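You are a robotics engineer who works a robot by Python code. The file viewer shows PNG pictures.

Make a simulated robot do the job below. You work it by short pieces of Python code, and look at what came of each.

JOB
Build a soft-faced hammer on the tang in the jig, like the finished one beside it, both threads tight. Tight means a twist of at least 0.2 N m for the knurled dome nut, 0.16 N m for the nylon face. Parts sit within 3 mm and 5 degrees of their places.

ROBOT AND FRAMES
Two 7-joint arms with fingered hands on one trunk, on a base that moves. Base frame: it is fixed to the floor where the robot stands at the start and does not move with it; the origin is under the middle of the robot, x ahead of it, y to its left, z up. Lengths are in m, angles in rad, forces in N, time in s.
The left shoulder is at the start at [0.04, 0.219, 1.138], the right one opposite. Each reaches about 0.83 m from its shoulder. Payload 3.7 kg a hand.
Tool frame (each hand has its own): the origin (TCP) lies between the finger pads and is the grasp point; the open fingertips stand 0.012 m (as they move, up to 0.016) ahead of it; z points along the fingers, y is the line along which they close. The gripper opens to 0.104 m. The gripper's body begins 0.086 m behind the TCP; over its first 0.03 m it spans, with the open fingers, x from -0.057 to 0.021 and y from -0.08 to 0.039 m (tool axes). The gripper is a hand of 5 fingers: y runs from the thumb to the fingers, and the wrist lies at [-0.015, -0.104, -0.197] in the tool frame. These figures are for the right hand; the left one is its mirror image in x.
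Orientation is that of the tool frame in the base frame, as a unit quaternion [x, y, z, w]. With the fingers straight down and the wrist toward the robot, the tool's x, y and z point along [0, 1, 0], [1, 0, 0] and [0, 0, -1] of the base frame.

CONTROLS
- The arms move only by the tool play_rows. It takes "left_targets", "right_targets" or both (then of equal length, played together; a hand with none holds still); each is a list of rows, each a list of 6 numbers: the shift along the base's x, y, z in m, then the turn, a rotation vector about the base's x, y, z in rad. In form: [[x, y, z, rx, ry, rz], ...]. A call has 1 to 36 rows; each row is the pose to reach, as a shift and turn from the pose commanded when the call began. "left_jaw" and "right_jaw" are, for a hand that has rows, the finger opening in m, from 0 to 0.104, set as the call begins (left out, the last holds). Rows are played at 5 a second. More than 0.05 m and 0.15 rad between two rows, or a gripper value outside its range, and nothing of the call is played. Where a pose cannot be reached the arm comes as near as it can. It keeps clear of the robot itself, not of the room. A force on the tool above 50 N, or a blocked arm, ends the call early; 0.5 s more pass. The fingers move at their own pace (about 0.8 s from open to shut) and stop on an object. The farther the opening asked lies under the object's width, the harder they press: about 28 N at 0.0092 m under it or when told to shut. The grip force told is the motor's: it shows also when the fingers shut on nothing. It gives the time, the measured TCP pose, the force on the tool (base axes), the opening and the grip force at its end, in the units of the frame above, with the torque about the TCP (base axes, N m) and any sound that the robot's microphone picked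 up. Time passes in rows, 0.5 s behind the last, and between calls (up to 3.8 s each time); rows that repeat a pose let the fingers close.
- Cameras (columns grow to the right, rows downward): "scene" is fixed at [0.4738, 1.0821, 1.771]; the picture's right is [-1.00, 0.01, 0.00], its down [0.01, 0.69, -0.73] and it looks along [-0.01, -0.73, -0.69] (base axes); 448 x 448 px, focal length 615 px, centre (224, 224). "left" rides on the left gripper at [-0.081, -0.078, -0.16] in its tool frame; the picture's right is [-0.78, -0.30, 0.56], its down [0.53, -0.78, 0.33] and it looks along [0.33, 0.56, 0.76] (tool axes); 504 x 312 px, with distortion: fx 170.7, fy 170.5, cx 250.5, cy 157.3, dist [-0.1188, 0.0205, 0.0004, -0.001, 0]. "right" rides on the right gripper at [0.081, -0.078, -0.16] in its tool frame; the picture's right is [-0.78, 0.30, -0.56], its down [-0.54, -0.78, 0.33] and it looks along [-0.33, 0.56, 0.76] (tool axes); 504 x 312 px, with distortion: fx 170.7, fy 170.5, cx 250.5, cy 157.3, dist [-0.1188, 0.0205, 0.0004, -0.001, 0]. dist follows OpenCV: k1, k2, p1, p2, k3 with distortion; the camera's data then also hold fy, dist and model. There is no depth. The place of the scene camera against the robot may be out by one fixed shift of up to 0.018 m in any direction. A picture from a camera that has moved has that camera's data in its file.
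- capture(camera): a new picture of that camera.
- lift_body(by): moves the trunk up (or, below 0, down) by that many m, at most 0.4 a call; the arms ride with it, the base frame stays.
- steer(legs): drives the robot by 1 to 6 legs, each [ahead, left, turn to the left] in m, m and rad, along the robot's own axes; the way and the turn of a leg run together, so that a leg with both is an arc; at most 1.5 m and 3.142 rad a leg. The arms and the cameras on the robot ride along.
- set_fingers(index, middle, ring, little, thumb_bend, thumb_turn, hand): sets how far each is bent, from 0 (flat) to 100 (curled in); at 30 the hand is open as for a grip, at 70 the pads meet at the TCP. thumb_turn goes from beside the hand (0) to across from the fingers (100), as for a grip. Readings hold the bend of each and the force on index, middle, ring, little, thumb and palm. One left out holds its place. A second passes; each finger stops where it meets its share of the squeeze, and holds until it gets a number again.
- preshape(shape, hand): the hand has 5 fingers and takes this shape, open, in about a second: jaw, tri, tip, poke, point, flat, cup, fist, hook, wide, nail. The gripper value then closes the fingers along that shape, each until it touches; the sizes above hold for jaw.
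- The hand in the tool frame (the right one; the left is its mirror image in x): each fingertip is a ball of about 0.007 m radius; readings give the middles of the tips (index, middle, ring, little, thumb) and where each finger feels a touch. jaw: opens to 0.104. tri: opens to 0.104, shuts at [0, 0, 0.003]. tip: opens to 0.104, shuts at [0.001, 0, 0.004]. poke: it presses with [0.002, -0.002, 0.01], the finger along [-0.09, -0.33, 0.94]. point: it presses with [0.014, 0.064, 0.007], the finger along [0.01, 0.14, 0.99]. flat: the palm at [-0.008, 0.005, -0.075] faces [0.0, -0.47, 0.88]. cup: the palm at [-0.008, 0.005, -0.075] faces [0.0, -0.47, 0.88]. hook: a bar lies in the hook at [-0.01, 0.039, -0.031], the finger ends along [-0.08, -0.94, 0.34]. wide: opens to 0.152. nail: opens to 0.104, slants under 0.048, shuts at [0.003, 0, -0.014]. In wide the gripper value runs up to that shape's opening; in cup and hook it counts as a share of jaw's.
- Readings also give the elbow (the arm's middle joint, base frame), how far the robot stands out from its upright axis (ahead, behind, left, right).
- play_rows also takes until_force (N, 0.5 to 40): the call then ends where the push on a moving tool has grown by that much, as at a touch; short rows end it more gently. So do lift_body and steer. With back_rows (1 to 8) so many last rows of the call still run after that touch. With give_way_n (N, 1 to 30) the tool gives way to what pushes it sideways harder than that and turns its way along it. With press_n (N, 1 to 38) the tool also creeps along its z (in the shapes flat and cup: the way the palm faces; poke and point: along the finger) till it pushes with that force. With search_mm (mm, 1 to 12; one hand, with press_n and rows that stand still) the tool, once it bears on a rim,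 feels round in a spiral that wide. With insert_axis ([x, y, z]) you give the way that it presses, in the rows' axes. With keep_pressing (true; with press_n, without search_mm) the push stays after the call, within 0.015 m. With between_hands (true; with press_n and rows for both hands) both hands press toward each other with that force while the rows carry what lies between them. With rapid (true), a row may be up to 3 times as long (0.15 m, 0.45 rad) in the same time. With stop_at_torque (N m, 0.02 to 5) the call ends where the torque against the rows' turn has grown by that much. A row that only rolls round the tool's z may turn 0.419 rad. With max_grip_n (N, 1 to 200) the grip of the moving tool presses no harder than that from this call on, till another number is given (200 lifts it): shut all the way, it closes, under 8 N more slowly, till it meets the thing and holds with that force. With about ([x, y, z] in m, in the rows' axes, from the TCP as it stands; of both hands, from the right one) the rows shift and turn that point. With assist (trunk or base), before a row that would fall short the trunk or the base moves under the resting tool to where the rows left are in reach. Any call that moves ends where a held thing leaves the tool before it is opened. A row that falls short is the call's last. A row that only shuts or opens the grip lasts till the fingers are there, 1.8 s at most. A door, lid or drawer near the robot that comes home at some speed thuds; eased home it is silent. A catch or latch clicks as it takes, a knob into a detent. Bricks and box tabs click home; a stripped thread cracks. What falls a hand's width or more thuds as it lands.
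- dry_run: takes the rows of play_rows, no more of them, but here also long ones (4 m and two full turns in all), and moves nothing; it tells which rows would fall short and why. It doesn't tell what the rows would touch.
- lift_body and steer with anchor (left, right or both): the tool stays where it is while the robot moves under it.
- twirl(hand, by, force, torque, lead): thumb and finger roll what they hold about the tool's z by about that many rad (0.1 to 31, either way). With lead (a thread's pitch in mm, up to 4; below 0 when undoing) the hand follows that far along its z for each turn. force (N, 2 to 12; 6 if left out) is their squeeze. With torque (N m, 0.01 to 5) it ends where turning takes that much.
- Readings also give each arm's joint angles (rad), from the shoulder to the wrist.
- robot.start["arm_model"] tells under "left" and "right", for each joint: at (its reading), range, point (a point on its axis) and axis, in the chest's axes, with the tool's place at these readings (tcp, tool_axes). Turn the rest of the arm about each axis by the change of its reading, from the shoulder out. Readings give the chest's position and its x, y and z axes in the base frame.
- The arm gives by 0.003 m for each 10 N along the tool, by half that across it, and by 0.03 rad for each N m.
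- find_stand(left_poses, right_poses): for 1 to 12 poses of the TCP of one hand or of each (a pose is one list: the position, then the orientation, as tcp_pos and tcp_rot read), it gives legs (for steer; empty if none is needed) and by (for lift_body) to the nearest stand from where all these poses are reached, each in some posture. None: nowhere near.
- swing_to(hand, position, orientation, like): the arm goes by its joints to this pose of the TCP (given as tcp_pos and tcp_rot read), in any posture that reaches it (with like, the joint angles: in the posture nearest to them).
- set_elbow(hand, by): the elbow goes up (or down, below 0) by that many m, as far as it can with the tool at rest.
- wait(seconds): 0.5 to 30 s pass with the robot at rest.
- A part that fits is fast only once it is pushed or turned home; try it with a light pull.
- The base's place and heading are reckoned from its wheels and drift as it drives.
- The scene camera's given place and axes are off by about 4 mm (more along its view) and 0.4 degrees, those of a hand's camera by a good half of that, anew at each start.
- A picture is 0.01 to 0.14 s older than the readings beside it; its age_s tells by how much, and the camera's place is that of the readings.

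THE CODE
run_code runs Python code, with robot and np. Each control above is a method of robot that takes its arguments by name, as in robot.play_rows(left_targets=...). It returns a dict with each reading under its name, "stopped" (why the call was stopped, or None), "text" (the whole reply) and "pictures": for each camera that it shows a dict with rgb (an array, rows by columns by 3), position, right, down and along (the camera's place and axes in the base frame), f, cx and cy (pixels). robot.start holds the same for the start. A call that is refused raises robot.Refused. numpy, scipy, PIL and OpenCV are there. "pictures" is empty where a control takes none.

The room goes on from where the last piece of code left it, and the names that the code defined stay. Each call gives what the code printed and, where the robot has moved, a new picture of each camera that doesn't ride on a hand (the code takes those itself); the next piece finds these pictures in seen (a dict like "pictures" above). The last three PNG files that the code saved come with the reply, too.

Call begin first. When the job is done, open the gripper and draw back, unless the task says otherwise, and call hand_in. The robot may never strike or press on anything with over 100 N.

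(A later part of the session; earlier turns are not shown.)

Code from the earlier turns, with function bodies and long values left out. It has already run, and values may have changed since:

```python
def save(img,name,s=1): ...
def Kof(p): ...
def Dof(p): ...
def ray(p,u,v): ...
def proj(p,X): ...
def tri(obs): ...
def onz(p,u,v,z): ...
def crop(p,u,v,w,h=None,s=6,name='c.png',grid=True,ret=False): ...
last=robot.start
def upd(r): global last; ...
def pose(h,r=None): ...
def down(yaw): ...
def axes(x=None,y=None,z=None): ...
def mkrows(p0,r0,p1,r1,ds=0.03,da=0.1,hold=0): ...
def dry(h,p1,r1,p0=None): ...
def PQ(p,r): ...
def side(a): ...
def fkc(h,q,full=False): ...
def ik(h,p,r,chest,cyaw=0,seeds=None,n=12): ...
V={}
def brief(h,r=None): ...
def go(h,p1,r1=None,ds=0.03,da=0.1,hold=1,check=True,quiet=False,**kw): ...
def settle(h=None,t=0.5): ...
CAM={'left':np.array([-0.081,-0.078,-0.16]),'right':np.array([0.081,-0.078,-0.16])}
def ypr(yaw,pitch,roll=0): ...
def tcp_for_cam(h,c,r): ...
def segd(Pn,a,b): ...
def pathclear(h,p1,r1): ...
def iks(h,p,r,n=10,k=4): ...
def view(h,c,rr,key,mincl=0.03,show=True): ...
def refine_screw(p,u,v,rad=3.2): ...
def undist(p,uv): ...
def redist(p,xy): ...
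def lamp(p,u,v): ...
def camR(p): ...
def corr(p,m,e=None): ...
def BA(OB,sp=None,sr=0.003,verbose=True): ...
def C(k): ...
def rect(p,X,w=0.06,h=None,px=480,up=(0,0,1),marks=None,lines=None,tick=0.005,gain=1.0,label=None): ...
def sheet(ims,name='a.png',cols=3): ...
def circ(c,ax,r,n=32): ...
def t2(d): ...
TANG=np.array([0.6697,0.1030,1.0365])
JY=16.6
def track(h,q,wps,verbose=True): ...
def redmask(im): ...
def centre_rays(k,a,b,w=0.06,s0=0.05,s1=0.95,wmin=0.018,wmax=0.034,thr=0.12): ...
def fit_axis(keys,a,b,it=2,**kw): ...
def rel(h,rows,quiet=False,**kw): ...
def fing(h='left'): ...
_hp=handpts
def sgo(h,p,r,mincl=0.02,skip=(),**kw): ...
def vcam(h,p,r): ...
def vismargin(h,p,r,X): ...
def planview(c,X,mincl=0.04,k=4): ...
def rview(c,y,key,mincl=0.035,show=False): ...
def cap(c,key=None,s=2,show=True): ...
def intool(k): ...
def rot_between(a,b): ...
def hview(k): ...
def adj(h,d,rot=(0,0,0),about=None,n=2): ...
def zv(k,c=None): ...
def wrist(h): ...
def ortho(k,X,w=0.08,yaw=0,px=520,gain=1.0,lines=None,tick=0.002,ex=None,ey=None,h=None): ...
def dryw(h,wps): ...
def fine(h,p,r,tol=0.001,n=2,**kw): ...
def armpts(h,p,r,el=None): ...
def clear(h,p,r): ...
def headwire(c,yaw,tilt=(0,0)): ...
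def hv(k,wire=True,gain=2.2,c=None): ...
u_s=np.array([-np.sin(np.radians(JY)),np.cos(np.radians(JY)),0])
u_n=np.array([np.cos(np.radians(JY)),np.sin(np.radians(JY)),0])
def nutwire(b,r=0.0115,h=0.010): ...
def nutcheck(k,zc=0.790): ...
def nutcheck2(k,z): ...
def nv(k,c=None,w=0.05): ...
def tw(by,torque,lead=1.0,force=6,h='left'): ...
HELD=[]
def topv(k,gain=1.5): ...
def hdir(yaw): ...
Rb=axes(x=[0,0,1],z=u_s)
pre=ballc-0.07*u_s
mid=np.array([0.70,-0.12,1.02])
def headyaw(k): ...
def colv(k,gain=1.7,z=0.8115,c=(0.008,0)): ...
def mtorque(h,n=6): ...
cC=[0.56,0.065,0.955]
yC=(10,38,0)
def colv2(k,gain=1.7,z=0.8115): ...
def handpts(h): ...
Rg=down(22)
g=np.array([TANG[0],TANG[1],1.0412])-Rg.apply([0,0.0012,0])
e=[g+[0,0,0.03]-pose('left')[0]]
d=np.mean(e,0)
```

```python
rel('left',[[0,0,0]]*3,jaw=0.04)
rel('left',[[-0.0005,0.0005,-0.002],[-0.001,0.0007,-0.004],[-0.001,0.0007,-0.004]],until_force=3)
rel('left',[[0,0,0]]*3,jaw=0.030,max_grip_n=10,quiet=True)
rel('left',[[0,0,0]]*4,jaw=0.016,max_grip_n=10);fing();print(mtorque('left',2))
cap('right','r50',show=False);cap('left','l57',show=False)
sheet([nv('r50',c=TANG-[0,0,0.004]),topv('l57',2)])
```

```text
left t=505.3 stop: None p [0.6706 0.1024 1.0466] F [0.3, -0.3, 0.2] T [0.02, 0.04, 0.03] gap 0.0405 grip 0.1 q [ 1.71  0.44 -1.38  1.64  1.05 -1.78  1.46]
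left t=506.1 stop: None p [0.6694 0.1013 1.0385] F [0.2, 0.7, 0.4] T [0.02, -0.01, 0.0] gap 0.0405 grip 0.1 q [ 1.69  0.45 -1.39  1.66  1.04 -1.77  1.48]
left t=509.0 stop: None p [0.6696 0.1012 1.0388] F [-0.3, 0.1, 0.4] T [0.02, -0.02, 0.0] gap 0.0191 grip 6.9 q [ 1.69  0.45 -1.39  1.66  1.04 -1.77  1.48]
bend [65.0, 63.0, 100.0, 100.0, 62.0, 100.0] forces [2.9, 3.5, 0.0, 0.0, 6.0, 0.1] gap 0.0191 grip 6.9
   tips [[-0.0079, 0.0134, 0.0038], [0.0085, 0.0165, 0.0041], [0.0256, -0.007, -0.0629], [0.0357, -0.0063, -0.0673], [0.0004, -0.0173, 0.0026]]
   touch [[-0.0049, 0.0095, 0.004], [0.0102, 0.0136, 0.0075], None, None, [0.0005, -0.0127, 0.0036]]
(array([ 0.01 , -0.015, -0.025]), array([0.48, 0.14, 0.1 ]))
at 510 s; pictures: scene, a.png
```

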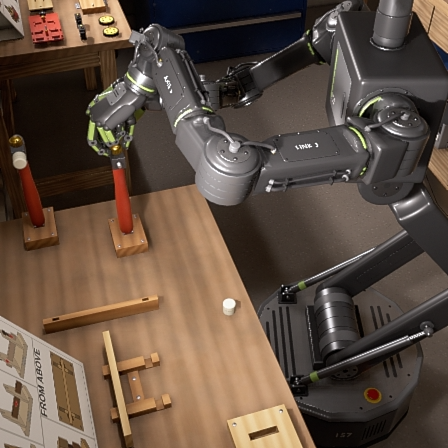

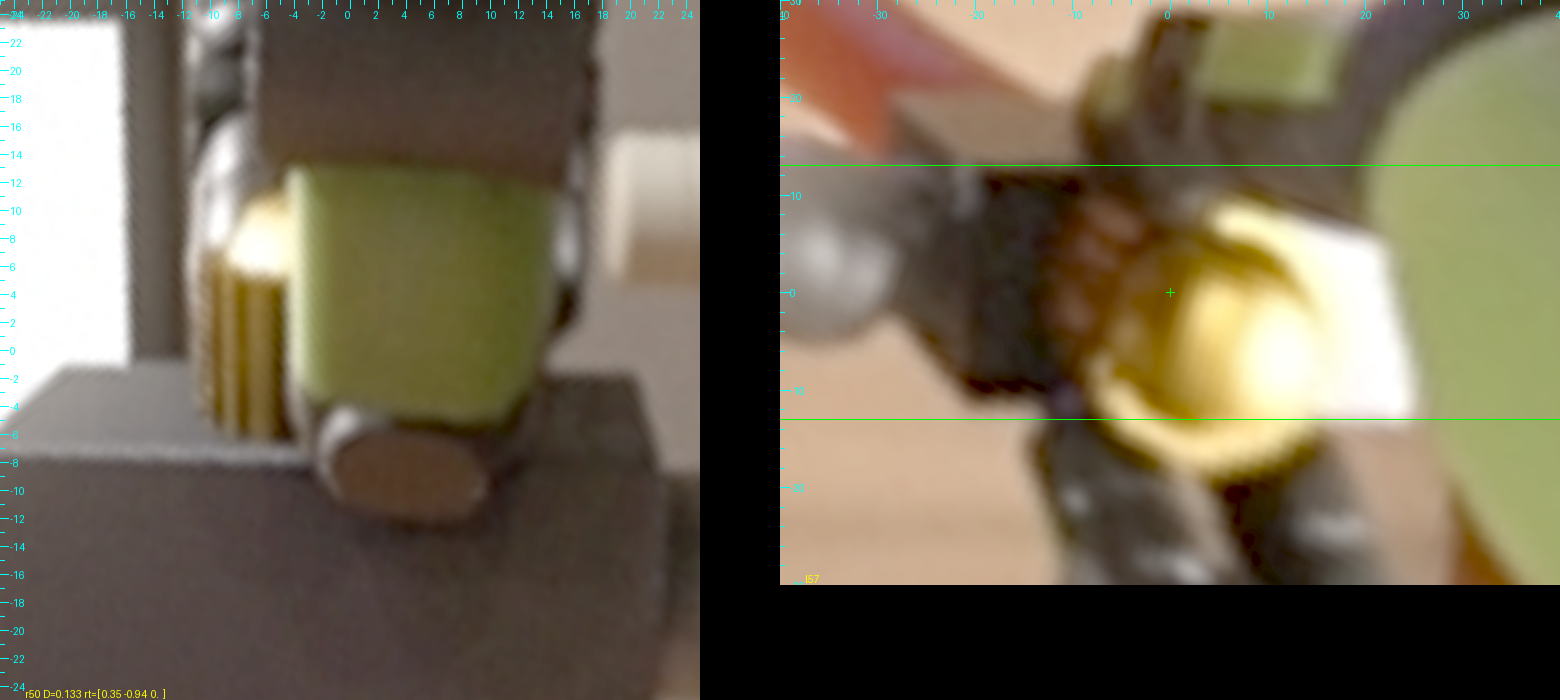

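```python
rel('left',[[0,0,0]]*3,jaw=0.032)
rel('left',[[0,0.0008,0.0012]]*3)
rel('left',[[0,0,0]]*4,jaw=0.016,max_grip_n=10);fing()
rel('left',[[0,0,0]]*4,jaw=0.008,max_grip_n=20);fing();print(mtorque('left',2))
cap('right','r51',show=False);cap('left','l58',show=False)
sheet([nv('r51',c=TANG-[0,0,0.004]),topv('l58',2)])
```

```text
left t=511.7 stop: None p [0.6694 0.1012 1.0387] F [-1.4, 0.6, -0.5] T [0.01, 0.01, 0.01] gap 0.0314 grip 0.0 q [ 1.69  0.45 -1.39  1.66  1.04 -1.77  1.48]
left t=512.5 stop: None p [0.6691 0.1036 1.0394] F [1.1, -0.3, -0.6] T [0.02, -0.03, -0.01] gap 0.0314 grip 0.0 q [ 1.69  0.45 -1.39  1.66  1.04 -1.77  1.47]
left t=514.4 stop: None p [0.6701 0.1033 1.0382] F [0.6, -0.5, -0.9] T [0.0, -0.03, -0.03] gap 0.0212 grip 7.0 q [ 1.69  0.45 -1.39  1.66  1.04 -1.77  1.48]
bend [64.0, 62.0, 100.0, 100.0, 61.0, 100.0] forces [2.4, 3.5, 0.1, 0.0, 5.2, 0.1] gap 0.0212 grip 7.0
   tips [[-0.0078, 0.0153, 0.0033], [0.0088, 0.0167, 0.0045], [0.0252, -0.006, -0.0652], [0.0359, -0.0073, -0.0703], [0.0, -0.0182, 0.0015]]
   touch [[-0.0053, 0.0109, 0.0042], [0.0109, 0.0142, 0.0085], None, None, [0.001, -0.0121, 0.0012]]
left t=515.5 stop: None p [0.6701 0.1033 1.0384] F [0.3, -0.2, 0.0] T [0.03, -0.04, -0.01] gap 0.0187 grip 14.1 q [ 1.69  0.45 -1.39  1.66  1.04 -1.77  1.48]
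bend [65.0, 62.0, 100.0, 100.0, 62.0, 100.0] forces [4.7, 7.4, 0.0, 0.0, 11.4, 0.0] gap 0.0187 grip 14.1
   tips [[-0.01, 0.0125, 0.0043], [0.0088, 0.0167, 0.0045], [0.025, -0.0036, -0.0652], [0.0375, -0.0057, -0.0712], [0.0001, -0.0168, 0.0023]]
   touch [[-0.0059, 0.0096, 0.0043], [0.0118, 0.0142, 0.0091], None, None, [0.0014, -0.0115, 0.0023]]
(array([ 0.05, -0.07, -0.02]), array([ 0.73, -0.15,  0.03]))
at 517 s; pictures: scene, a.png
```

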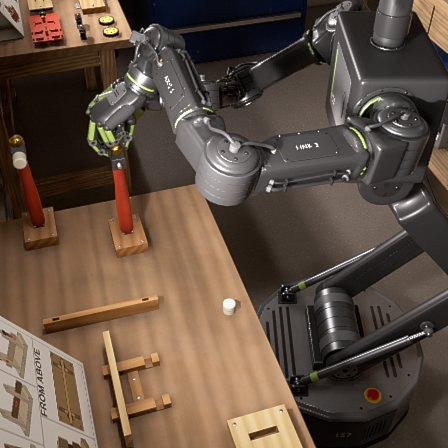

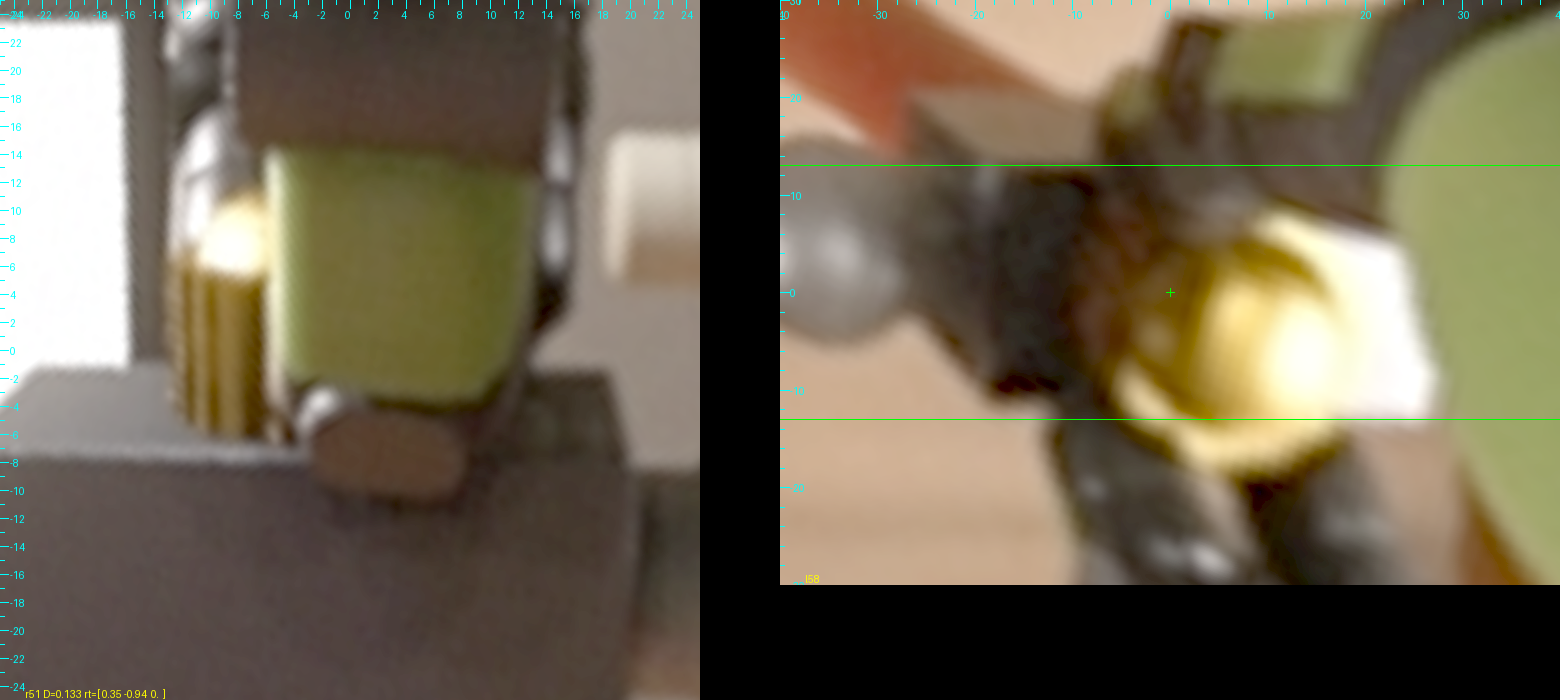

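```python
rel('left',[[0,0,0]]*3,jaw=0.04)
rel('left',[[0,0,0.01*i] for i in range(1,6)])
upd(robot.preshape(shape='tip',hand='left'))
adj('left',[0.0012,0.0005,-0.03],[0,0,np.radians(6)],n=4);rel('left',[[0,0,0]]*4,jaw=0.04)
d=np.array([TANG[0],TANG[1],1.0385])-pose('left')[0];print(d)
rel('left',[[d[0]*.5,d[1]*.5,-0.0208*i/6] for i in range(1,7)],until_force=3)
rel('left',[[0,0,0]]*3,jaw=0.030,max_grip_n=10,quiet=True)
rel('left',[[0,0,0]]*4,jaw=0.016,max_grip_n=10);fing();print(mtorque('left',2))
cap('right','r52',show=False);cap('left','l59',show=False)
sheet([nv('r52',c=TANG-[0,0,0.004]),topv('l59',2)])
```

```text
left t=518.3 stop: None p [0.6699 0.1033 1.0385] F [-0.6, 0.2, 0.4] T [0.03, -0.01, 0.0] gap 0.0404 grip 0.1 q [ 1.69  0.45 -1.39  1.66  1.04 -1.78  1.48]
left t=519.9 stop: None p [0.6698 0.1019 1.0896] F [0.3, -0.1, 0.8] T [0.0, 0.01, 0.01] gap 0.0404 grip 0.0 q [ 1.78  0.43 -1.36  1.58  1.11 -1.82  1.41]
left t=522.2 stop: None p [0.67   0.1032 1.0597] F [0.3, 0.9, 0.4] T [0.01, 0.01, 0.02] gap 0.1006 grip 0.0 q [ 1.78  0.41 -1.44  1.59  1.11 -1.82  1.55]
left t=524.4 stop: None p [0.67   0.1033 1.0597] F [-0.8, -0.3, 0.1] T [0.0, -0.01, -0.02] gap 0.0394 grip 0.0 q [ 1.78  0.41 -1.44  1.59  1.11 -1.82  1.55]
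[-0.0003 -0.0003 -0.0212]
left t=526.0 stop: None p [0.6698 0.102  1.037 ] F [-0.1, -0.3, 0.7] T [0.01, 0.01, -0.01] gap 0.0394 grip 0.0 q [ 1.74  0.42 -1.45  1.62  1.08 -1.8   1.58]
left t=528.9 stop: None p [0.6699 0.1016 1.0387] F [0.1, -0.6, 0.0] T [0.02, -0.01, 0.02] gap 0.0198 grip 5.9 q [ 1.74  0.42 -1.45  1.61  1.08 -1.8   1.58]
bend [62.0, 99.0, 100.0, 100.0, 62.0, 100.0] forces [5.3, 0.1, 0.0, 0.0, 5.2, 0.1] gap 0.0198 grip 5.9
   tips [[-0.0013, 0.0176, 0.0042], [0.0072, -0.0038, -0.0571], [0.0242, -0.0062, -0.0645], [0.0365, -0.0076, -0.0686], [0.0001, -0.0172, 0.004]]
   touch [[0.0016, 0.0122, 0.0038], None, None, None, [0.0011, -0.0121, 0.0024]]
(array([-0.015, -0.005,  0.   ]), array([ 0.14, -0.15,  0.1 ]))
at 530 s; pictures: scene, a.png
```

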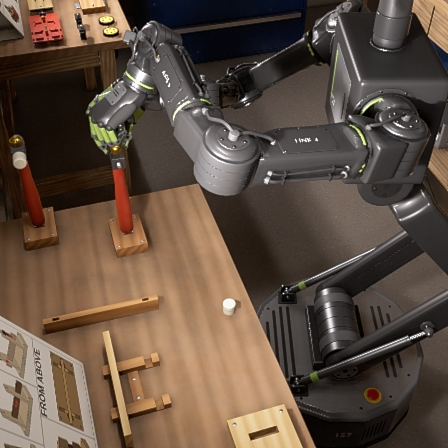

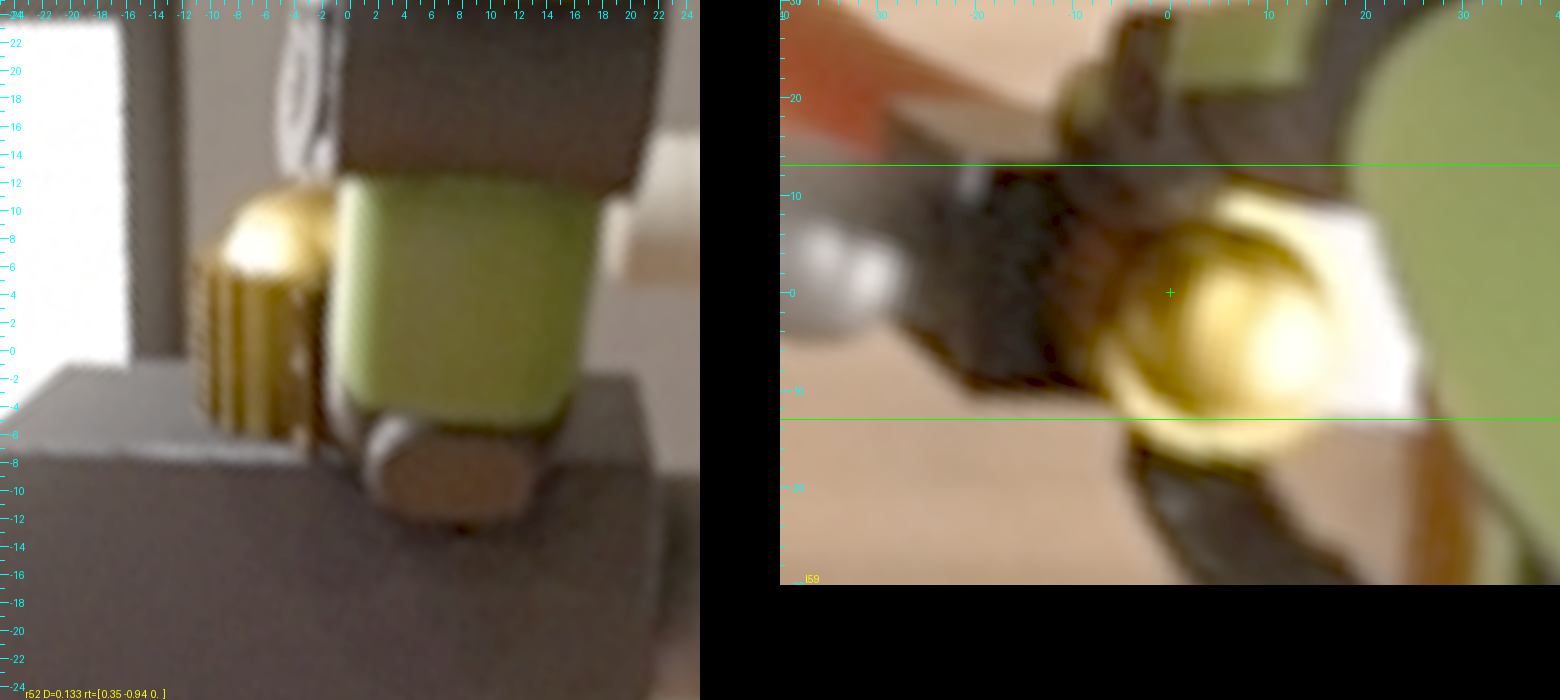

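```python
def yawof(h='left'): 
    v=pose(h)[1].apply([0,1,0]);return round(float(np.degrees(np.arctan2(v[1],v[0]))),1)
rel('left',[[0,0,0]]*4,jaw=0.004,max_grip_n=20);fing()
ims=[]
for i in range(8):
    a=np.radians(-4)
    r=rel('left',[[0,0,0,0,0,a/2],[0,0,0,0,0,a],[0,0,0,0,0,a]],quiet=True)
    T,F=mtorque('left',4);print(i,yawof(),T,F,last['left_finger forces'][0],last['left_finger forces'][4],last['left_touch'][0],last['left_touch'][4],r['stopped'])
    if i%2: cap('right','t%d'%i,show=False);V['rt%d'%i]=V['t%d'%i];ims.append(nv('rt%d'%i,c=TANG-[0,0,0.004],w=0.07))
    if T[2]>0.2: break
sheet(ims,cols=2)
```

```text
left t=530.9 stop: None p [0.6707 0.1007 1.0392] F [1.1, -0.8, 0.2] T [0.0, 0.01, -0.12] gap 0.0143 grip 20.2 q [ 1.74  0.42 -1.45  1.61  1.08 -1.79  1.57]
bend [68.0, 100.0, 100.0, 100.0, 64.0, 100.0] forces [16.5, 0.0, 0.1, 0.0, 15.1, 0.0] gap 0.0143 grip 20.2
   tips [[-0.001, 0.0114, 0.0031], [0.008, -0.0025, -0.0593], [0.0249, -0.0039, -0.0648], [0.0367, -0.0058, -0.0703], [0.0043, -0.013, 0.0019]]
   touch [[0.0041, 0.0112, 0.0096], None, None, None, [0.003, -0.0147, 0.0095]]
0 24.2 [-0.028  0.005 -0.065] [ 0.7  -2.14  0.42] 15.5 14.5 [0.0037, 0.0109, 0.01] [0.0055, -0.0135, 0.0085] None
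1 19.8 [-0.018 -0.022 -0.035] [-0.35 -3.08  1.76] 6.3 0.0 [0.0013, 0.0116, 0.0079] None stopped in row 3 (left hand): the held thing left the tool; the commanded pose is now the measured one
2 16.1 [-0.018 -0.045 -0.02 ] [-0.99 -3.24  2.79] 5.0 0.0 [0.001, 0.0102, 0.0091] None None
3 12.0 [-0.025 -0.03  -0.008] [-0.12 -2.69  2.56] 4.8 0.1 [0.0015, 0.011, 0.0097] None None
4 8.0 [-0.015 -0.048 -0.015] [ 0.1  -0.86  2.98] 4.9 0.0 [-0.0012, 0.0103, 0.0097] None None
5 4.1 [ 0.025 -0.055 -0.01 ] [ 0.14 -0.58  2.89] 3.6 0.0 [-0.0009, 0.0094, 0.01] None None
6 -0.0 [-0.005 -0.035 -0.018] [ 0.45 -1.24  2.93] 3.9 0.0 [-0.001, 0.0105, 0.0092] None None
7 -4.0 [-0.012 -0.025  0.005] [ 0.19 -0.92  3.25] 4.0 0.0 [-0.0015, 0.0113, 0.0096] None None
at 555 s; pictures: scene, a.png
```

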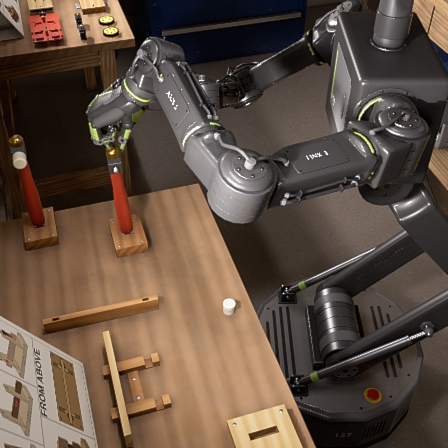

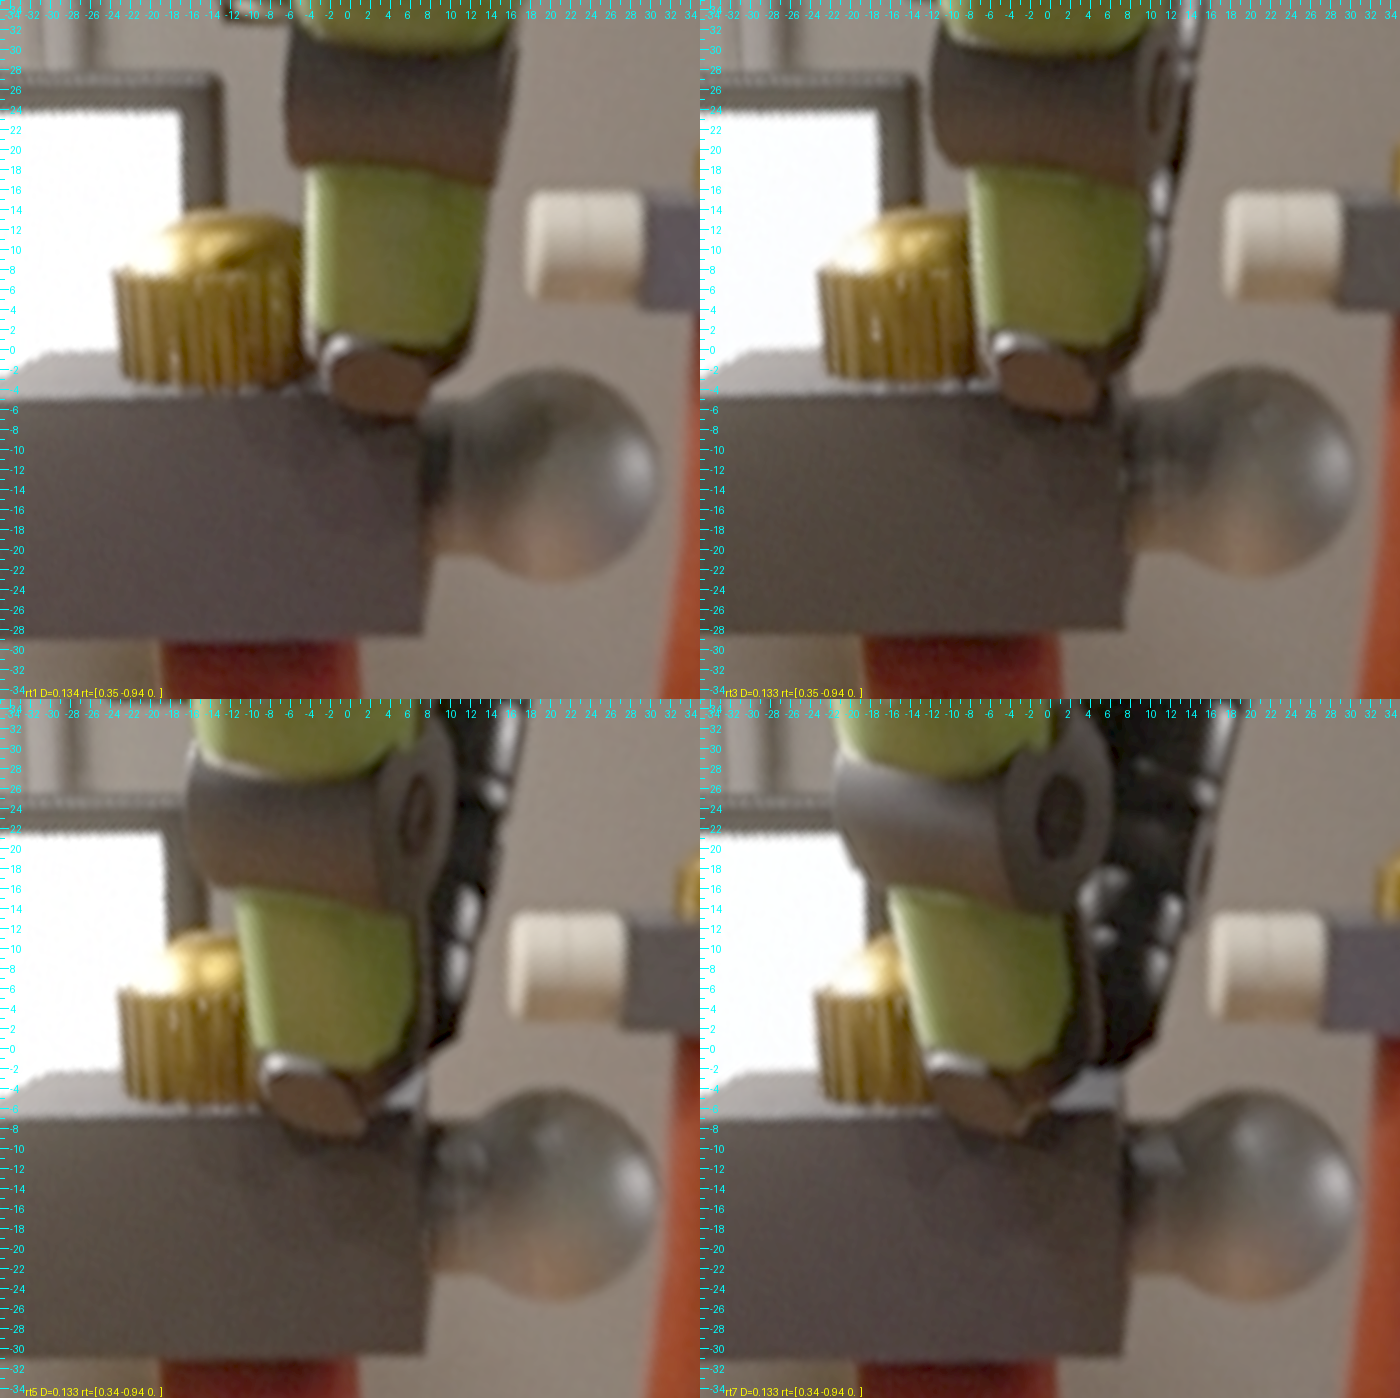

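```python
fing()
for j in (0.012,0.017,0.022,0.027,0.033,0.042):
    rel('left',[[0,0,0]]*2,jaw=j,max_grip_n=8,quiet=True);print(j,last['left_finger_gap'],last['left_finger forces'],last['left_contact_force'])
settle('left');cap('right','r53');cap('left','l60',show=False)
sheet([nv('r53',c=TANG-[0,0,0.004],w=0.07),topv('l60',2)])
```

```text
bend [67.0, 93.0, 95.0, 96.0, 69.0, 100.0] forces [4.0, 0.0, 0.1, 0.0, 0.0, 0.1] gap 0.0043 grip 0.1
   tips [[-0.0009, 0.0091, 0.0037], [0.009, -0.0034, -0.0474], [0.0249, -0.0074, -0.0556], [0.0354, -0.0074, -0.0629], [-0.0008, -0.0098, 0.003]]
   touch [[-0.0015, 0.0113, 0.0096], None, None, None, None]
0.012 0.012 [4.0, 0.0, 0.1, 0.0, 0.0, 0.0] [-0.6, -0.7, 3.8]
0.017 0.0178 [3.5, 0.1, 0.1, 0.0, 0.0, 0.0] [-0.7, 0.5, 3.6]
0.022 0.0244 [2.6, 0.0, 0.0, 0.1, 0.0, 0.1] [-0.4, -0.6, 3.4]
0.027 0.0273 [2.6, 0.1, 0.0, 0.0, 0.1, 0.0] [0.5, 1.0, 1.7]
0.033 0.0341 [0.1, 0.0, 0.0, 0.0, 0.0, 0.0] [0.3, 0.0, -0.3]
0.042 0.0407 [0.0, 0.1, 0.0, 0.1, 0.0, 0.0] [0.4, -0.9, -0.8]
left t=561.0 stop: None p [0.6704 0.1025 1.0395] F [1.0, 0.1, 0.4] T [-0.01, 0.01, 0.03] gap 0.0407 grip 0.0 q [ 1.7   0.59 -1.39  1.72  1.15 -1.47  1.05]
at 561 s; pictures: scene, r53.png, a.png
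```

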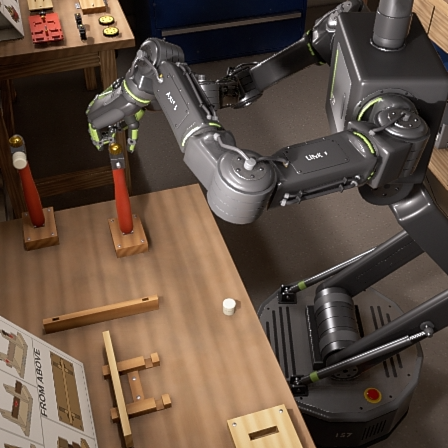

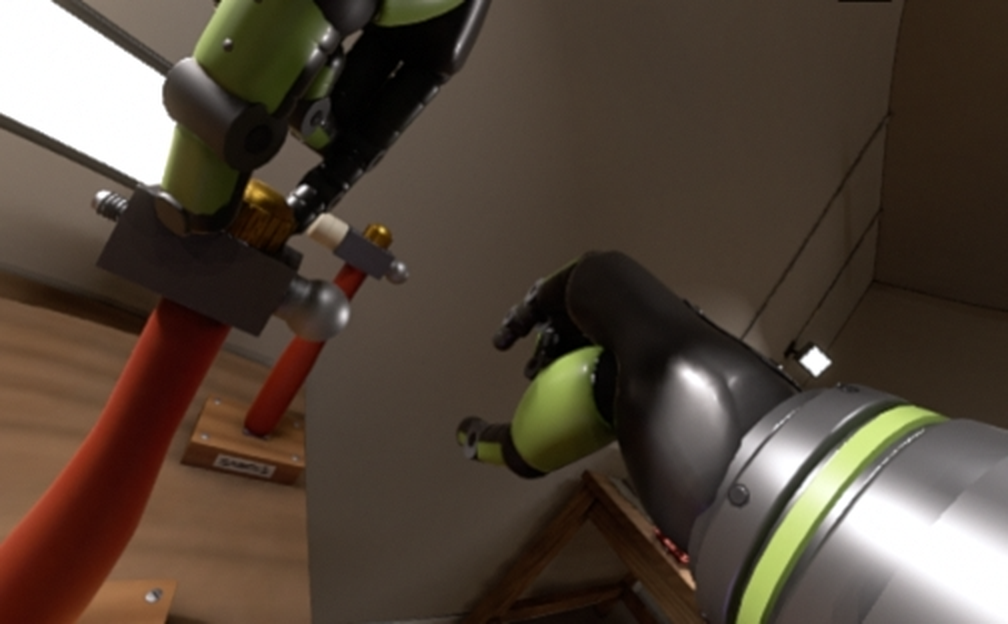

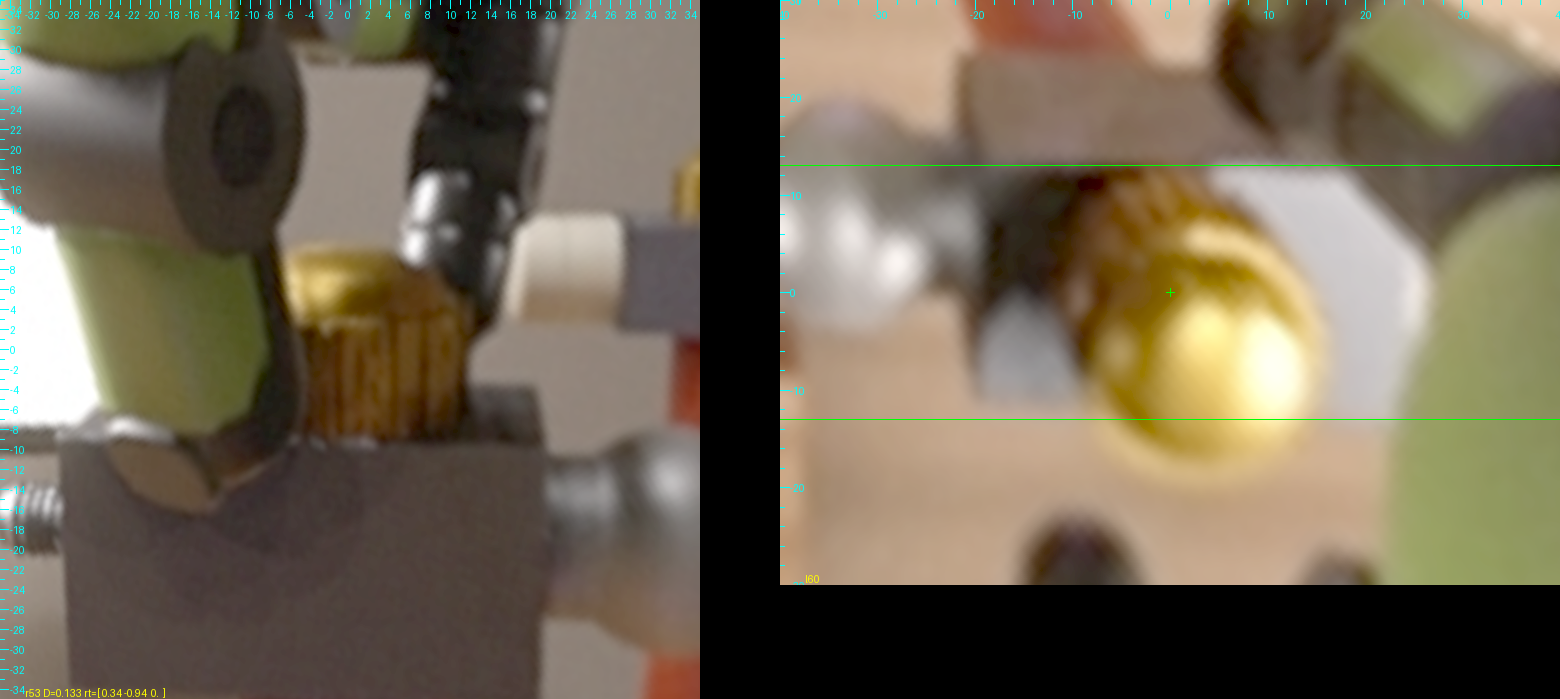

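```python
rel('left',[[0,0,0.01*i] for i in range(1,6)])
sgo('left',[0.665,0.17,1.075],down(0),mincl=0.01);settle();cap('left','l61',show=False);print(headyaw('l61'))
sgo('right',mid,ypr(50,75))
sgo('right',pre-0.04*u_s,Rb,jaw=0.044)
HP=np.array([TANG[0],TANG[1],1.0125])-0.0155*u_s
go('right',HP-0.05*u_s,Rb,ds=0.015);settle();fing('right')
cap('left','l62');cap('right','r54',show=False)
bc=t2(dict(l62=(680,303),r54=(459.5,392)))if 0 else None
```

```text
left t=562.5 stop: None p [0.6709 0.1026 1.089 ] F [-0.7, -0.2, -0.7] T [0.03, -0.02, 0.0] gap 0.0408 grip 0.1 q [ 1.78  0.56 -1.36  1.65  1.23 -1.53  1.  ]
{'tang': 0.029, 'ref': 0.154, 'refhead': 0.148, 'jig': 0.251, 'head': 0.04, 'board': 0.26, 'bar': 0.286, 'table': 0.284, 'other': 0.071}
left t=563.6 stop: None p [0.6647 0.1698 1.0764] F [-0.4, 0.1, 0.1] T [-0.01, 0.01, 0.0] gap 0.0408 grip 0.1 q [ 1.75  0.73 -1.34  1.74  1.21 -1.54  0.97]
    err mm [-0.3 -0.2  1.4] deg [0.32 0.   0.  ]
(-2.7, 13.9, 0.2)
{'tang': 0.093, 'ref': 0.147, 'refhead': 0.138, 'jig': 0.196, 'head': 0.067, 'board': 0.433, 'bar': 0.317, 'table': 0.136, 'other': 0.111}
right t=567.2 stop: None p [ 0.6989 -0.1183  1.0199] F [0.2, 0.3, -0.2] T [0.03, 0.0, 0.0] gap 0.0421 grip 0.1 q [ 0.5   0.62 -0.45  1.63 -0.45  0.45  1.36]
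    err mm [-1.1  1.7 -0.1] deg [ 0.13  0.27 -0.16]
{'tang': 0.117, 'ref': 0.147, 'refhead': 0.133, 'jig': 0.189, 'head': 0.079, 'board': 0.454, 'bar': 0.39, 'table': 0.138, 'other': 0.188}
right t=571.1 stop: None p [ 0.7097 -0.0353  1.014 ] F [-0.2, 0.0, 0.1] T [0.04, -0.04, -0.03] gap 0.0432 grip 0.0 q [ 1.24  0.65 -1.43  1.23 -0.01  0.64  2.87]
    err mm [ 2.1 -1.5 -1.3] deg [ 0.29 -0.42 -0.27]
right t=573.3 stop: None p [0.6884 0.0405 1.0121] F [-0.3, 0.0, 0.4] T [0.0, 0.0, 0.01] gap 0.0432 grip 0.1 q [ 1.28  0.56 -1.53  1.34  0.13  0.45  2.76]
    err mm [-0.   0.3 -0.4] deg [-0.28  0.31  0.2 ]
bend [52.0, 93.0, 95.0, 96.0, 54.0, 100.0] forces [0.1, 0.0, 0.1, 0.1, 0.0, 0.0] gap 0.0432 grip 0.1
   tips [[-0.0003, 0.029, 0.004], [-0.009, -0.0049, -0.0478], [-0.0255, -0.0077, -0.0553], [-0.0366, -0.0086, -0.0617], [0.0, -0.0307, 0.0036]]
   touch None
at 574 s; pictures: scene, l62.png
```

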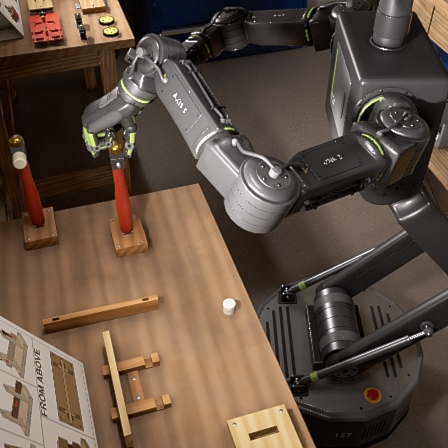

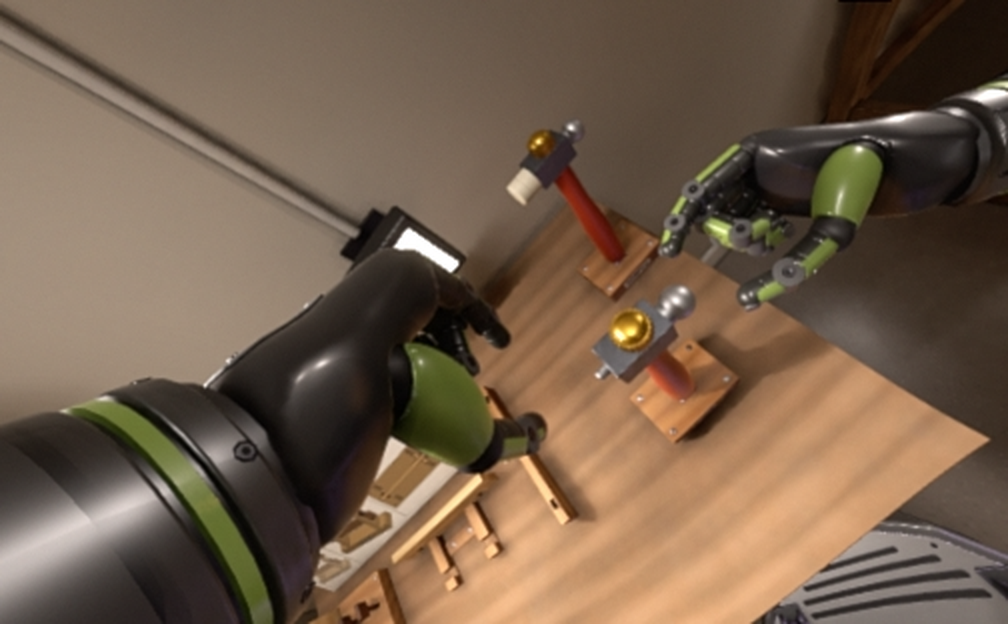

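```python
rel('right',[u_s*0.005*i for i in range(1,11)]+[u_s*0.05]);cap('left','l63',show=False)
rel('right',[[0,0,0]]*3,jaw=0.032,max_grip_n=8,quiet=True)
rel('right',[[0,0,0]]*4,jaw=0.012,max_grip_n=15);fing('right');print(mtorque('right',2))
cap('left','l64');print(headyaw('l63'),headyaw('l64'))
sheet([topv('l62'),topv('l63'),topv('l64')],cols=2)
```

```text
right t=576.1 stop: None p [0.6716 0.0877 1.0143] F [-1.0, 0.7, -0.1] T [0.01, -0.02, -0.02] gap 0.0432 grip 0.0 q [ 1.27  0.49 -1.52  1.4   0.14  0.32  2.73]
right t=579.4 stop: None p [0.6712 0.0867 1.0151] F [0.7, -1.4, 0.6] T [0.02, -0.01, -0.03] gap 0.0202 grip 15.0 q [ 1.27  0.49 -1.52  1.4   0.14  0.32  2.73]
bend [62.0, 100.0, 100.0, 100.0, 62.0, 100.0] forces [14.9, 0.0, 0.0, 0.1, 14.6, 0.0] gap 0.0202 grip 15.0
   tips [[-0.0001, 0.0171, 0.0032], [-0.0093, -0.0043, -0.0579], [-0.0247, -0.0064, -0.0646], [-0.0367, -0.0064, -0.0685], [0.0005, -0.0184, 0.0025]]
   touch [[-0.0002, 0.0125, 0.0044], None, None, None, [-0.0002, -0.0132, 0.0033]]
(array([ 0.005, -0.015, -0.025]), array([ 0.48, -0.3 ,  0.29]))
(-2.84, 12.75, 0.2) (-2.66, 14.99, 0.18)
at 580 s; pictures: scene, l64.png, a.png
```

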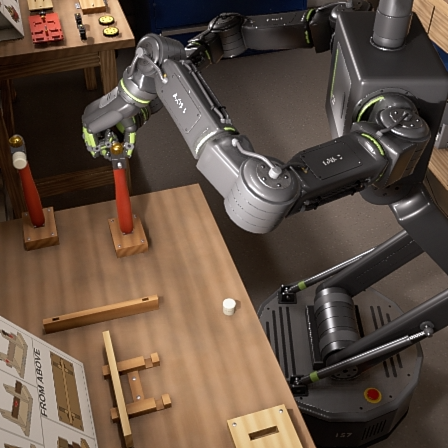

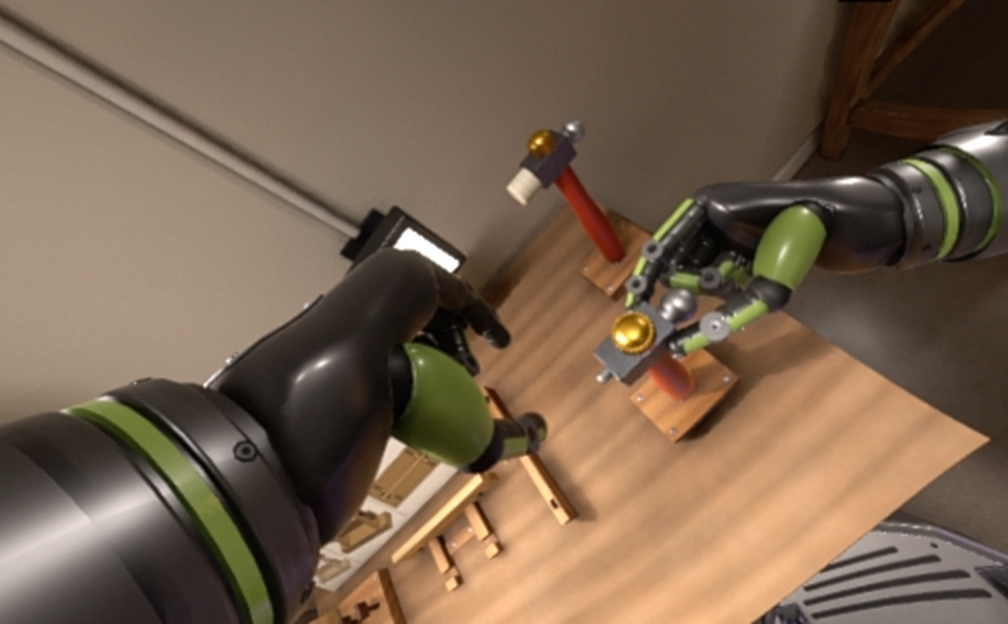

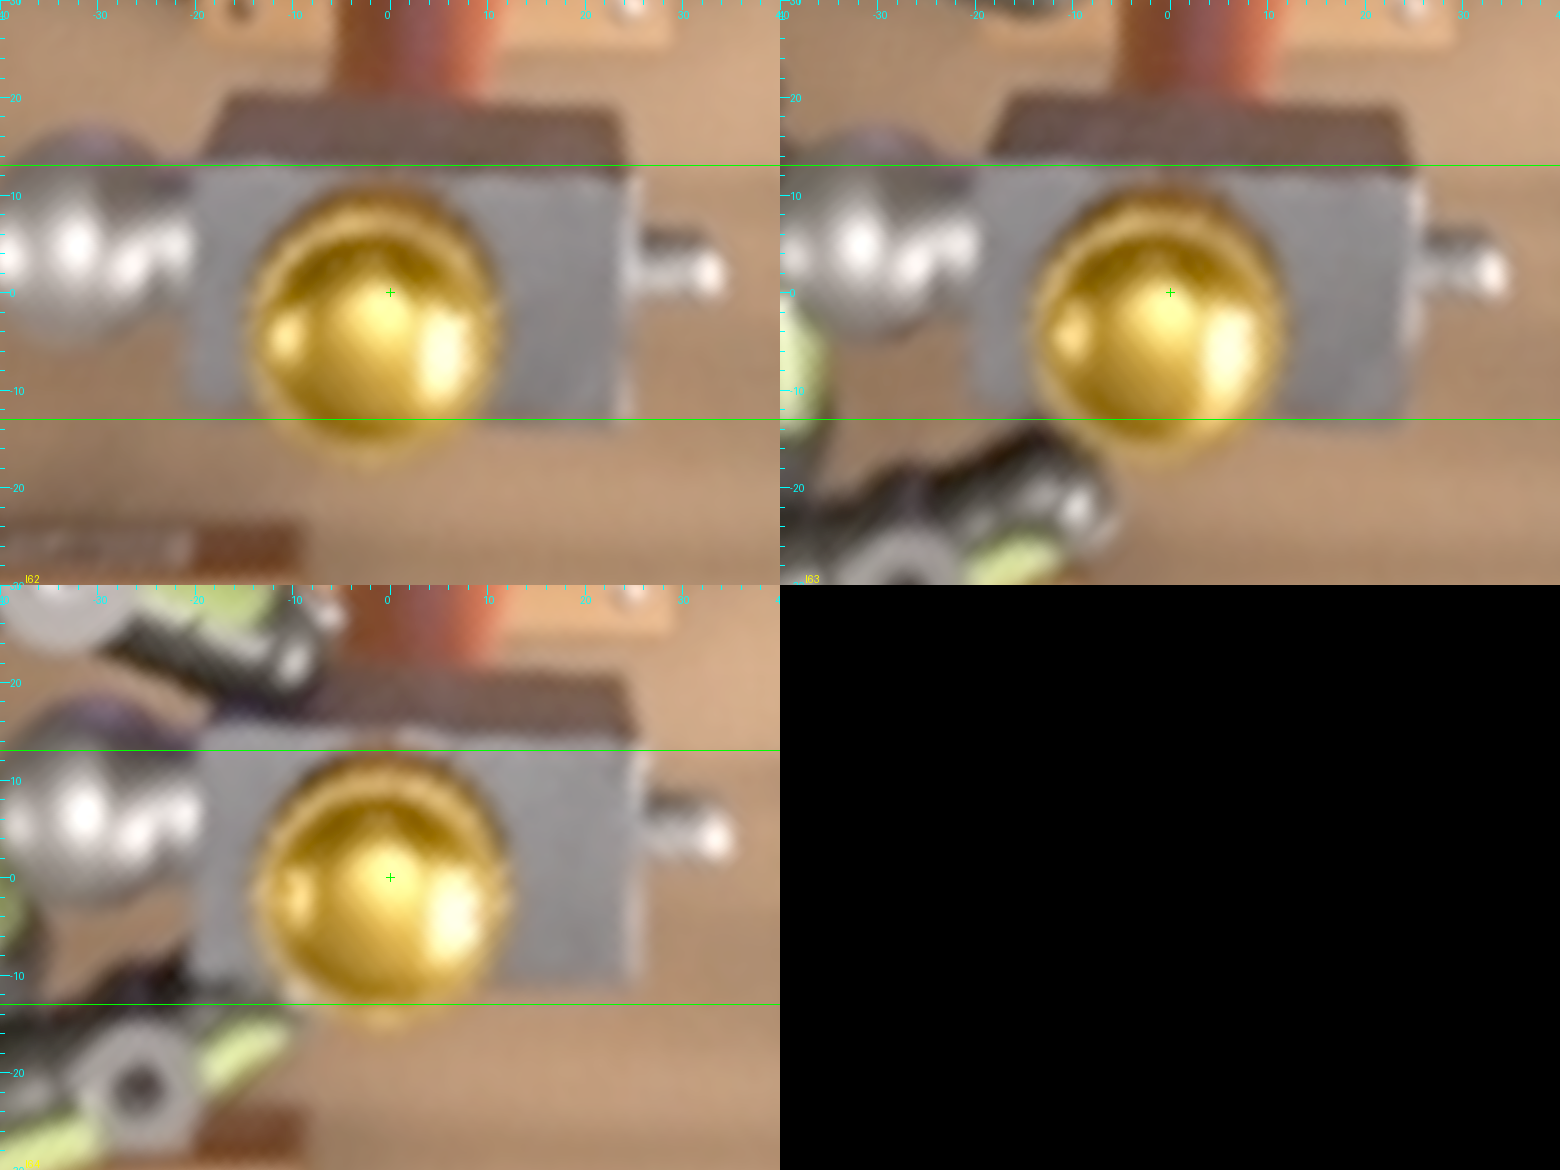

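```python
adj('right',u_n*0.002,[0,0,np.radians(3)],about=[TANG[0],TANG[1],1.015],n=3);print(mtorque('right',4))
cap('left','l65',show=False);print(headyaw('l65'));fing('right')
```

```text
right t=581.5 stop: None p [0.675  0.0886 1.0155] F [-1.5, -0.3, 2.9] T [0.03, 0.0, -0.05] gap 0.02 grip 14.2 q [ 1.3   0.46 -1.55  1.32  0.14  0.42  2.76]
(array([ 0.012, -0.018, -0.062]), array([-0.12, -0.94,  2.86]))
(0.14, 12.08, 0.09)
bend [62.0, 100.0, 100.0, 100.0, 62.0, 100.0] forces [14.6, 0.1, 0.0, 0.1, 15.0, 0.0] gap 0.02 grip 15.0
   tips [[-0.0001, 0.0171, 0.0032], [-0.008, -0.0034, -0.0591], [-0.0246, -0.0043, -0.065], [-0.0373, -0.0051, -0.0697], [0.0005, -0.0184, 0.0025]]
   touch [[0.0003, 0.0131, 0.0039], None, None, None, [0.0001, -0.0125, 0.0025]]
at 584 s; pictures: scene
```

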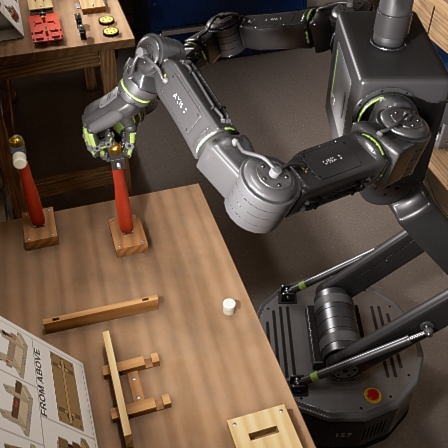

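```python
upd(robot.preshape(shape='tri',hand='left'))
Rg=down(14);g=np.array([TANG[0],TANG[1],1.0402])-Rg.apply([0,0.0012,0])
sgo('left',g+[0,0,0.03],Rg,mincl=0.0,skip=('tang',),jaw=0.04)
e=[g+[0,0,0.03]-pose('left')[0]]
rel('left',[[0,0,-0.005*i] for i in (1,2,2)]);e.append(g+[0,0,0.02]-pose('left')[0])
rel('left',[[0,0,-0.004*i] for i in (1,2,2)]);e.append(g+[0,0,0.012]-pose('left')[0]);d=np.mean(e,0);print(e)
rel('left',[[d[0],d[1],d[2]-0.003*i] for i in (0,1,2,3,4,4)],until_force=3);print(g-pose('left')[0])
rel('left',[[0,0,0]]*3,jaw=0.030,max_grip_n=8,quiet=True)
rel('left',[[0,0,0]]*4,jaw=0.016,max_grip_n=8);fing();print(mtorque('left',2),last['right_mean force'])
cap('right','r55',show=False);cap('left','l66',show=False)
sheet([nv('r55',c=TANG-[0,0,0.008],w=0.07),topv('l66',2)])
```

```text
{'tang': 0.012, 'ref': 0.15, 'refhead': 0.143, 'jig': 0.245, 'head': 0.03, 'board': 0.269, 'bar': 0.291, 'table': 0.279, 'other': 0.034}
left t=586.5 stop: None p [0.6683 0.1035 1.0687] F [0.9, -0.3, -0.5] T [0.03, -0.02, 0.01] gap 0.0391 grip 0.1 q [ 1.78  0.49 -1.41  1.66  1.13 -1.69  1.34]
    err mm [-0.2  0.8 -1.5] deg [-0.32 -0.04 -0.03]
left t=587.2 stop: None p [0.6675 0.1042 1.0597] F [-1.0, 0.7, -0.3] T [0.03, 0.02, -0.03] gap 0.0397 grip 0.0 q [ 1.76  0.5  -1.41  1.68  1.12 -1.68  1.35]
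left t=588.0 stop: None p [0.6676 0.1046 1.0522] F [-0.1, 0.4, 0.0] T [0.01, -0.02, 0.01] gap 0.0397 grip 0.1 q [ 1.75  0.5  -1.42  1.68  1.11 -1.67  1.35]
[array([ 0.0002, -0.0008,  0.0015]), array([ 0.001 , -0.0015,  0.0005]), array([ 0.0009, -0.0019,  0.    ])]
left t=589.5 stop: None p [0.6664 0.1014 1.0425] F [-0.5, -0.4, 0.3] T [-0.01, 0.02, 0.04] gap 0.0397 grip 0.1 q [ 1.74  0.5  -1.45  1.7   1.1  -1.65  1.38]
[ 0.0021  0.0013 -0.0023]
left t=592.4 stop: None p [0.6666 0.1016 1.0425] F [1.4, 0.4, 0.9] T [0.03, -0.01, -0.04] gap 0.0224 grip 5.4 q [ 1.74  0.5  -1.45  1.7   1.1  -1.65  1.38]
bend [63.0, 61.0, 100.0, 100.0, 62.0, 100.0] forces [1.4, 3.0, 0.0, 0.0, 2.9, 0.0] gap 0.0224 grip 5.4
   tips [[-0.0091, 0.0175, 0.0026], [0.0091, 0.0193, 0.0042], [0.0253, -0.006, -0.0629], [0.0361, -0.0072, -0.0687], [0.0004, -0.0161, 0.0025]]
   touch [[-0.0058, 0.0112, 0.0029], [0.0055, 0.0134, 0.0039], None, None, [0.0002, -0.0094, 0.0036]]
(array([ 0.005, -0.01 ,  0.02 ]), array([0.96, 0.34, 0.39])) [-1.42, -1.51, 3.78]
at 593 s; pictures: scene, a.png
```

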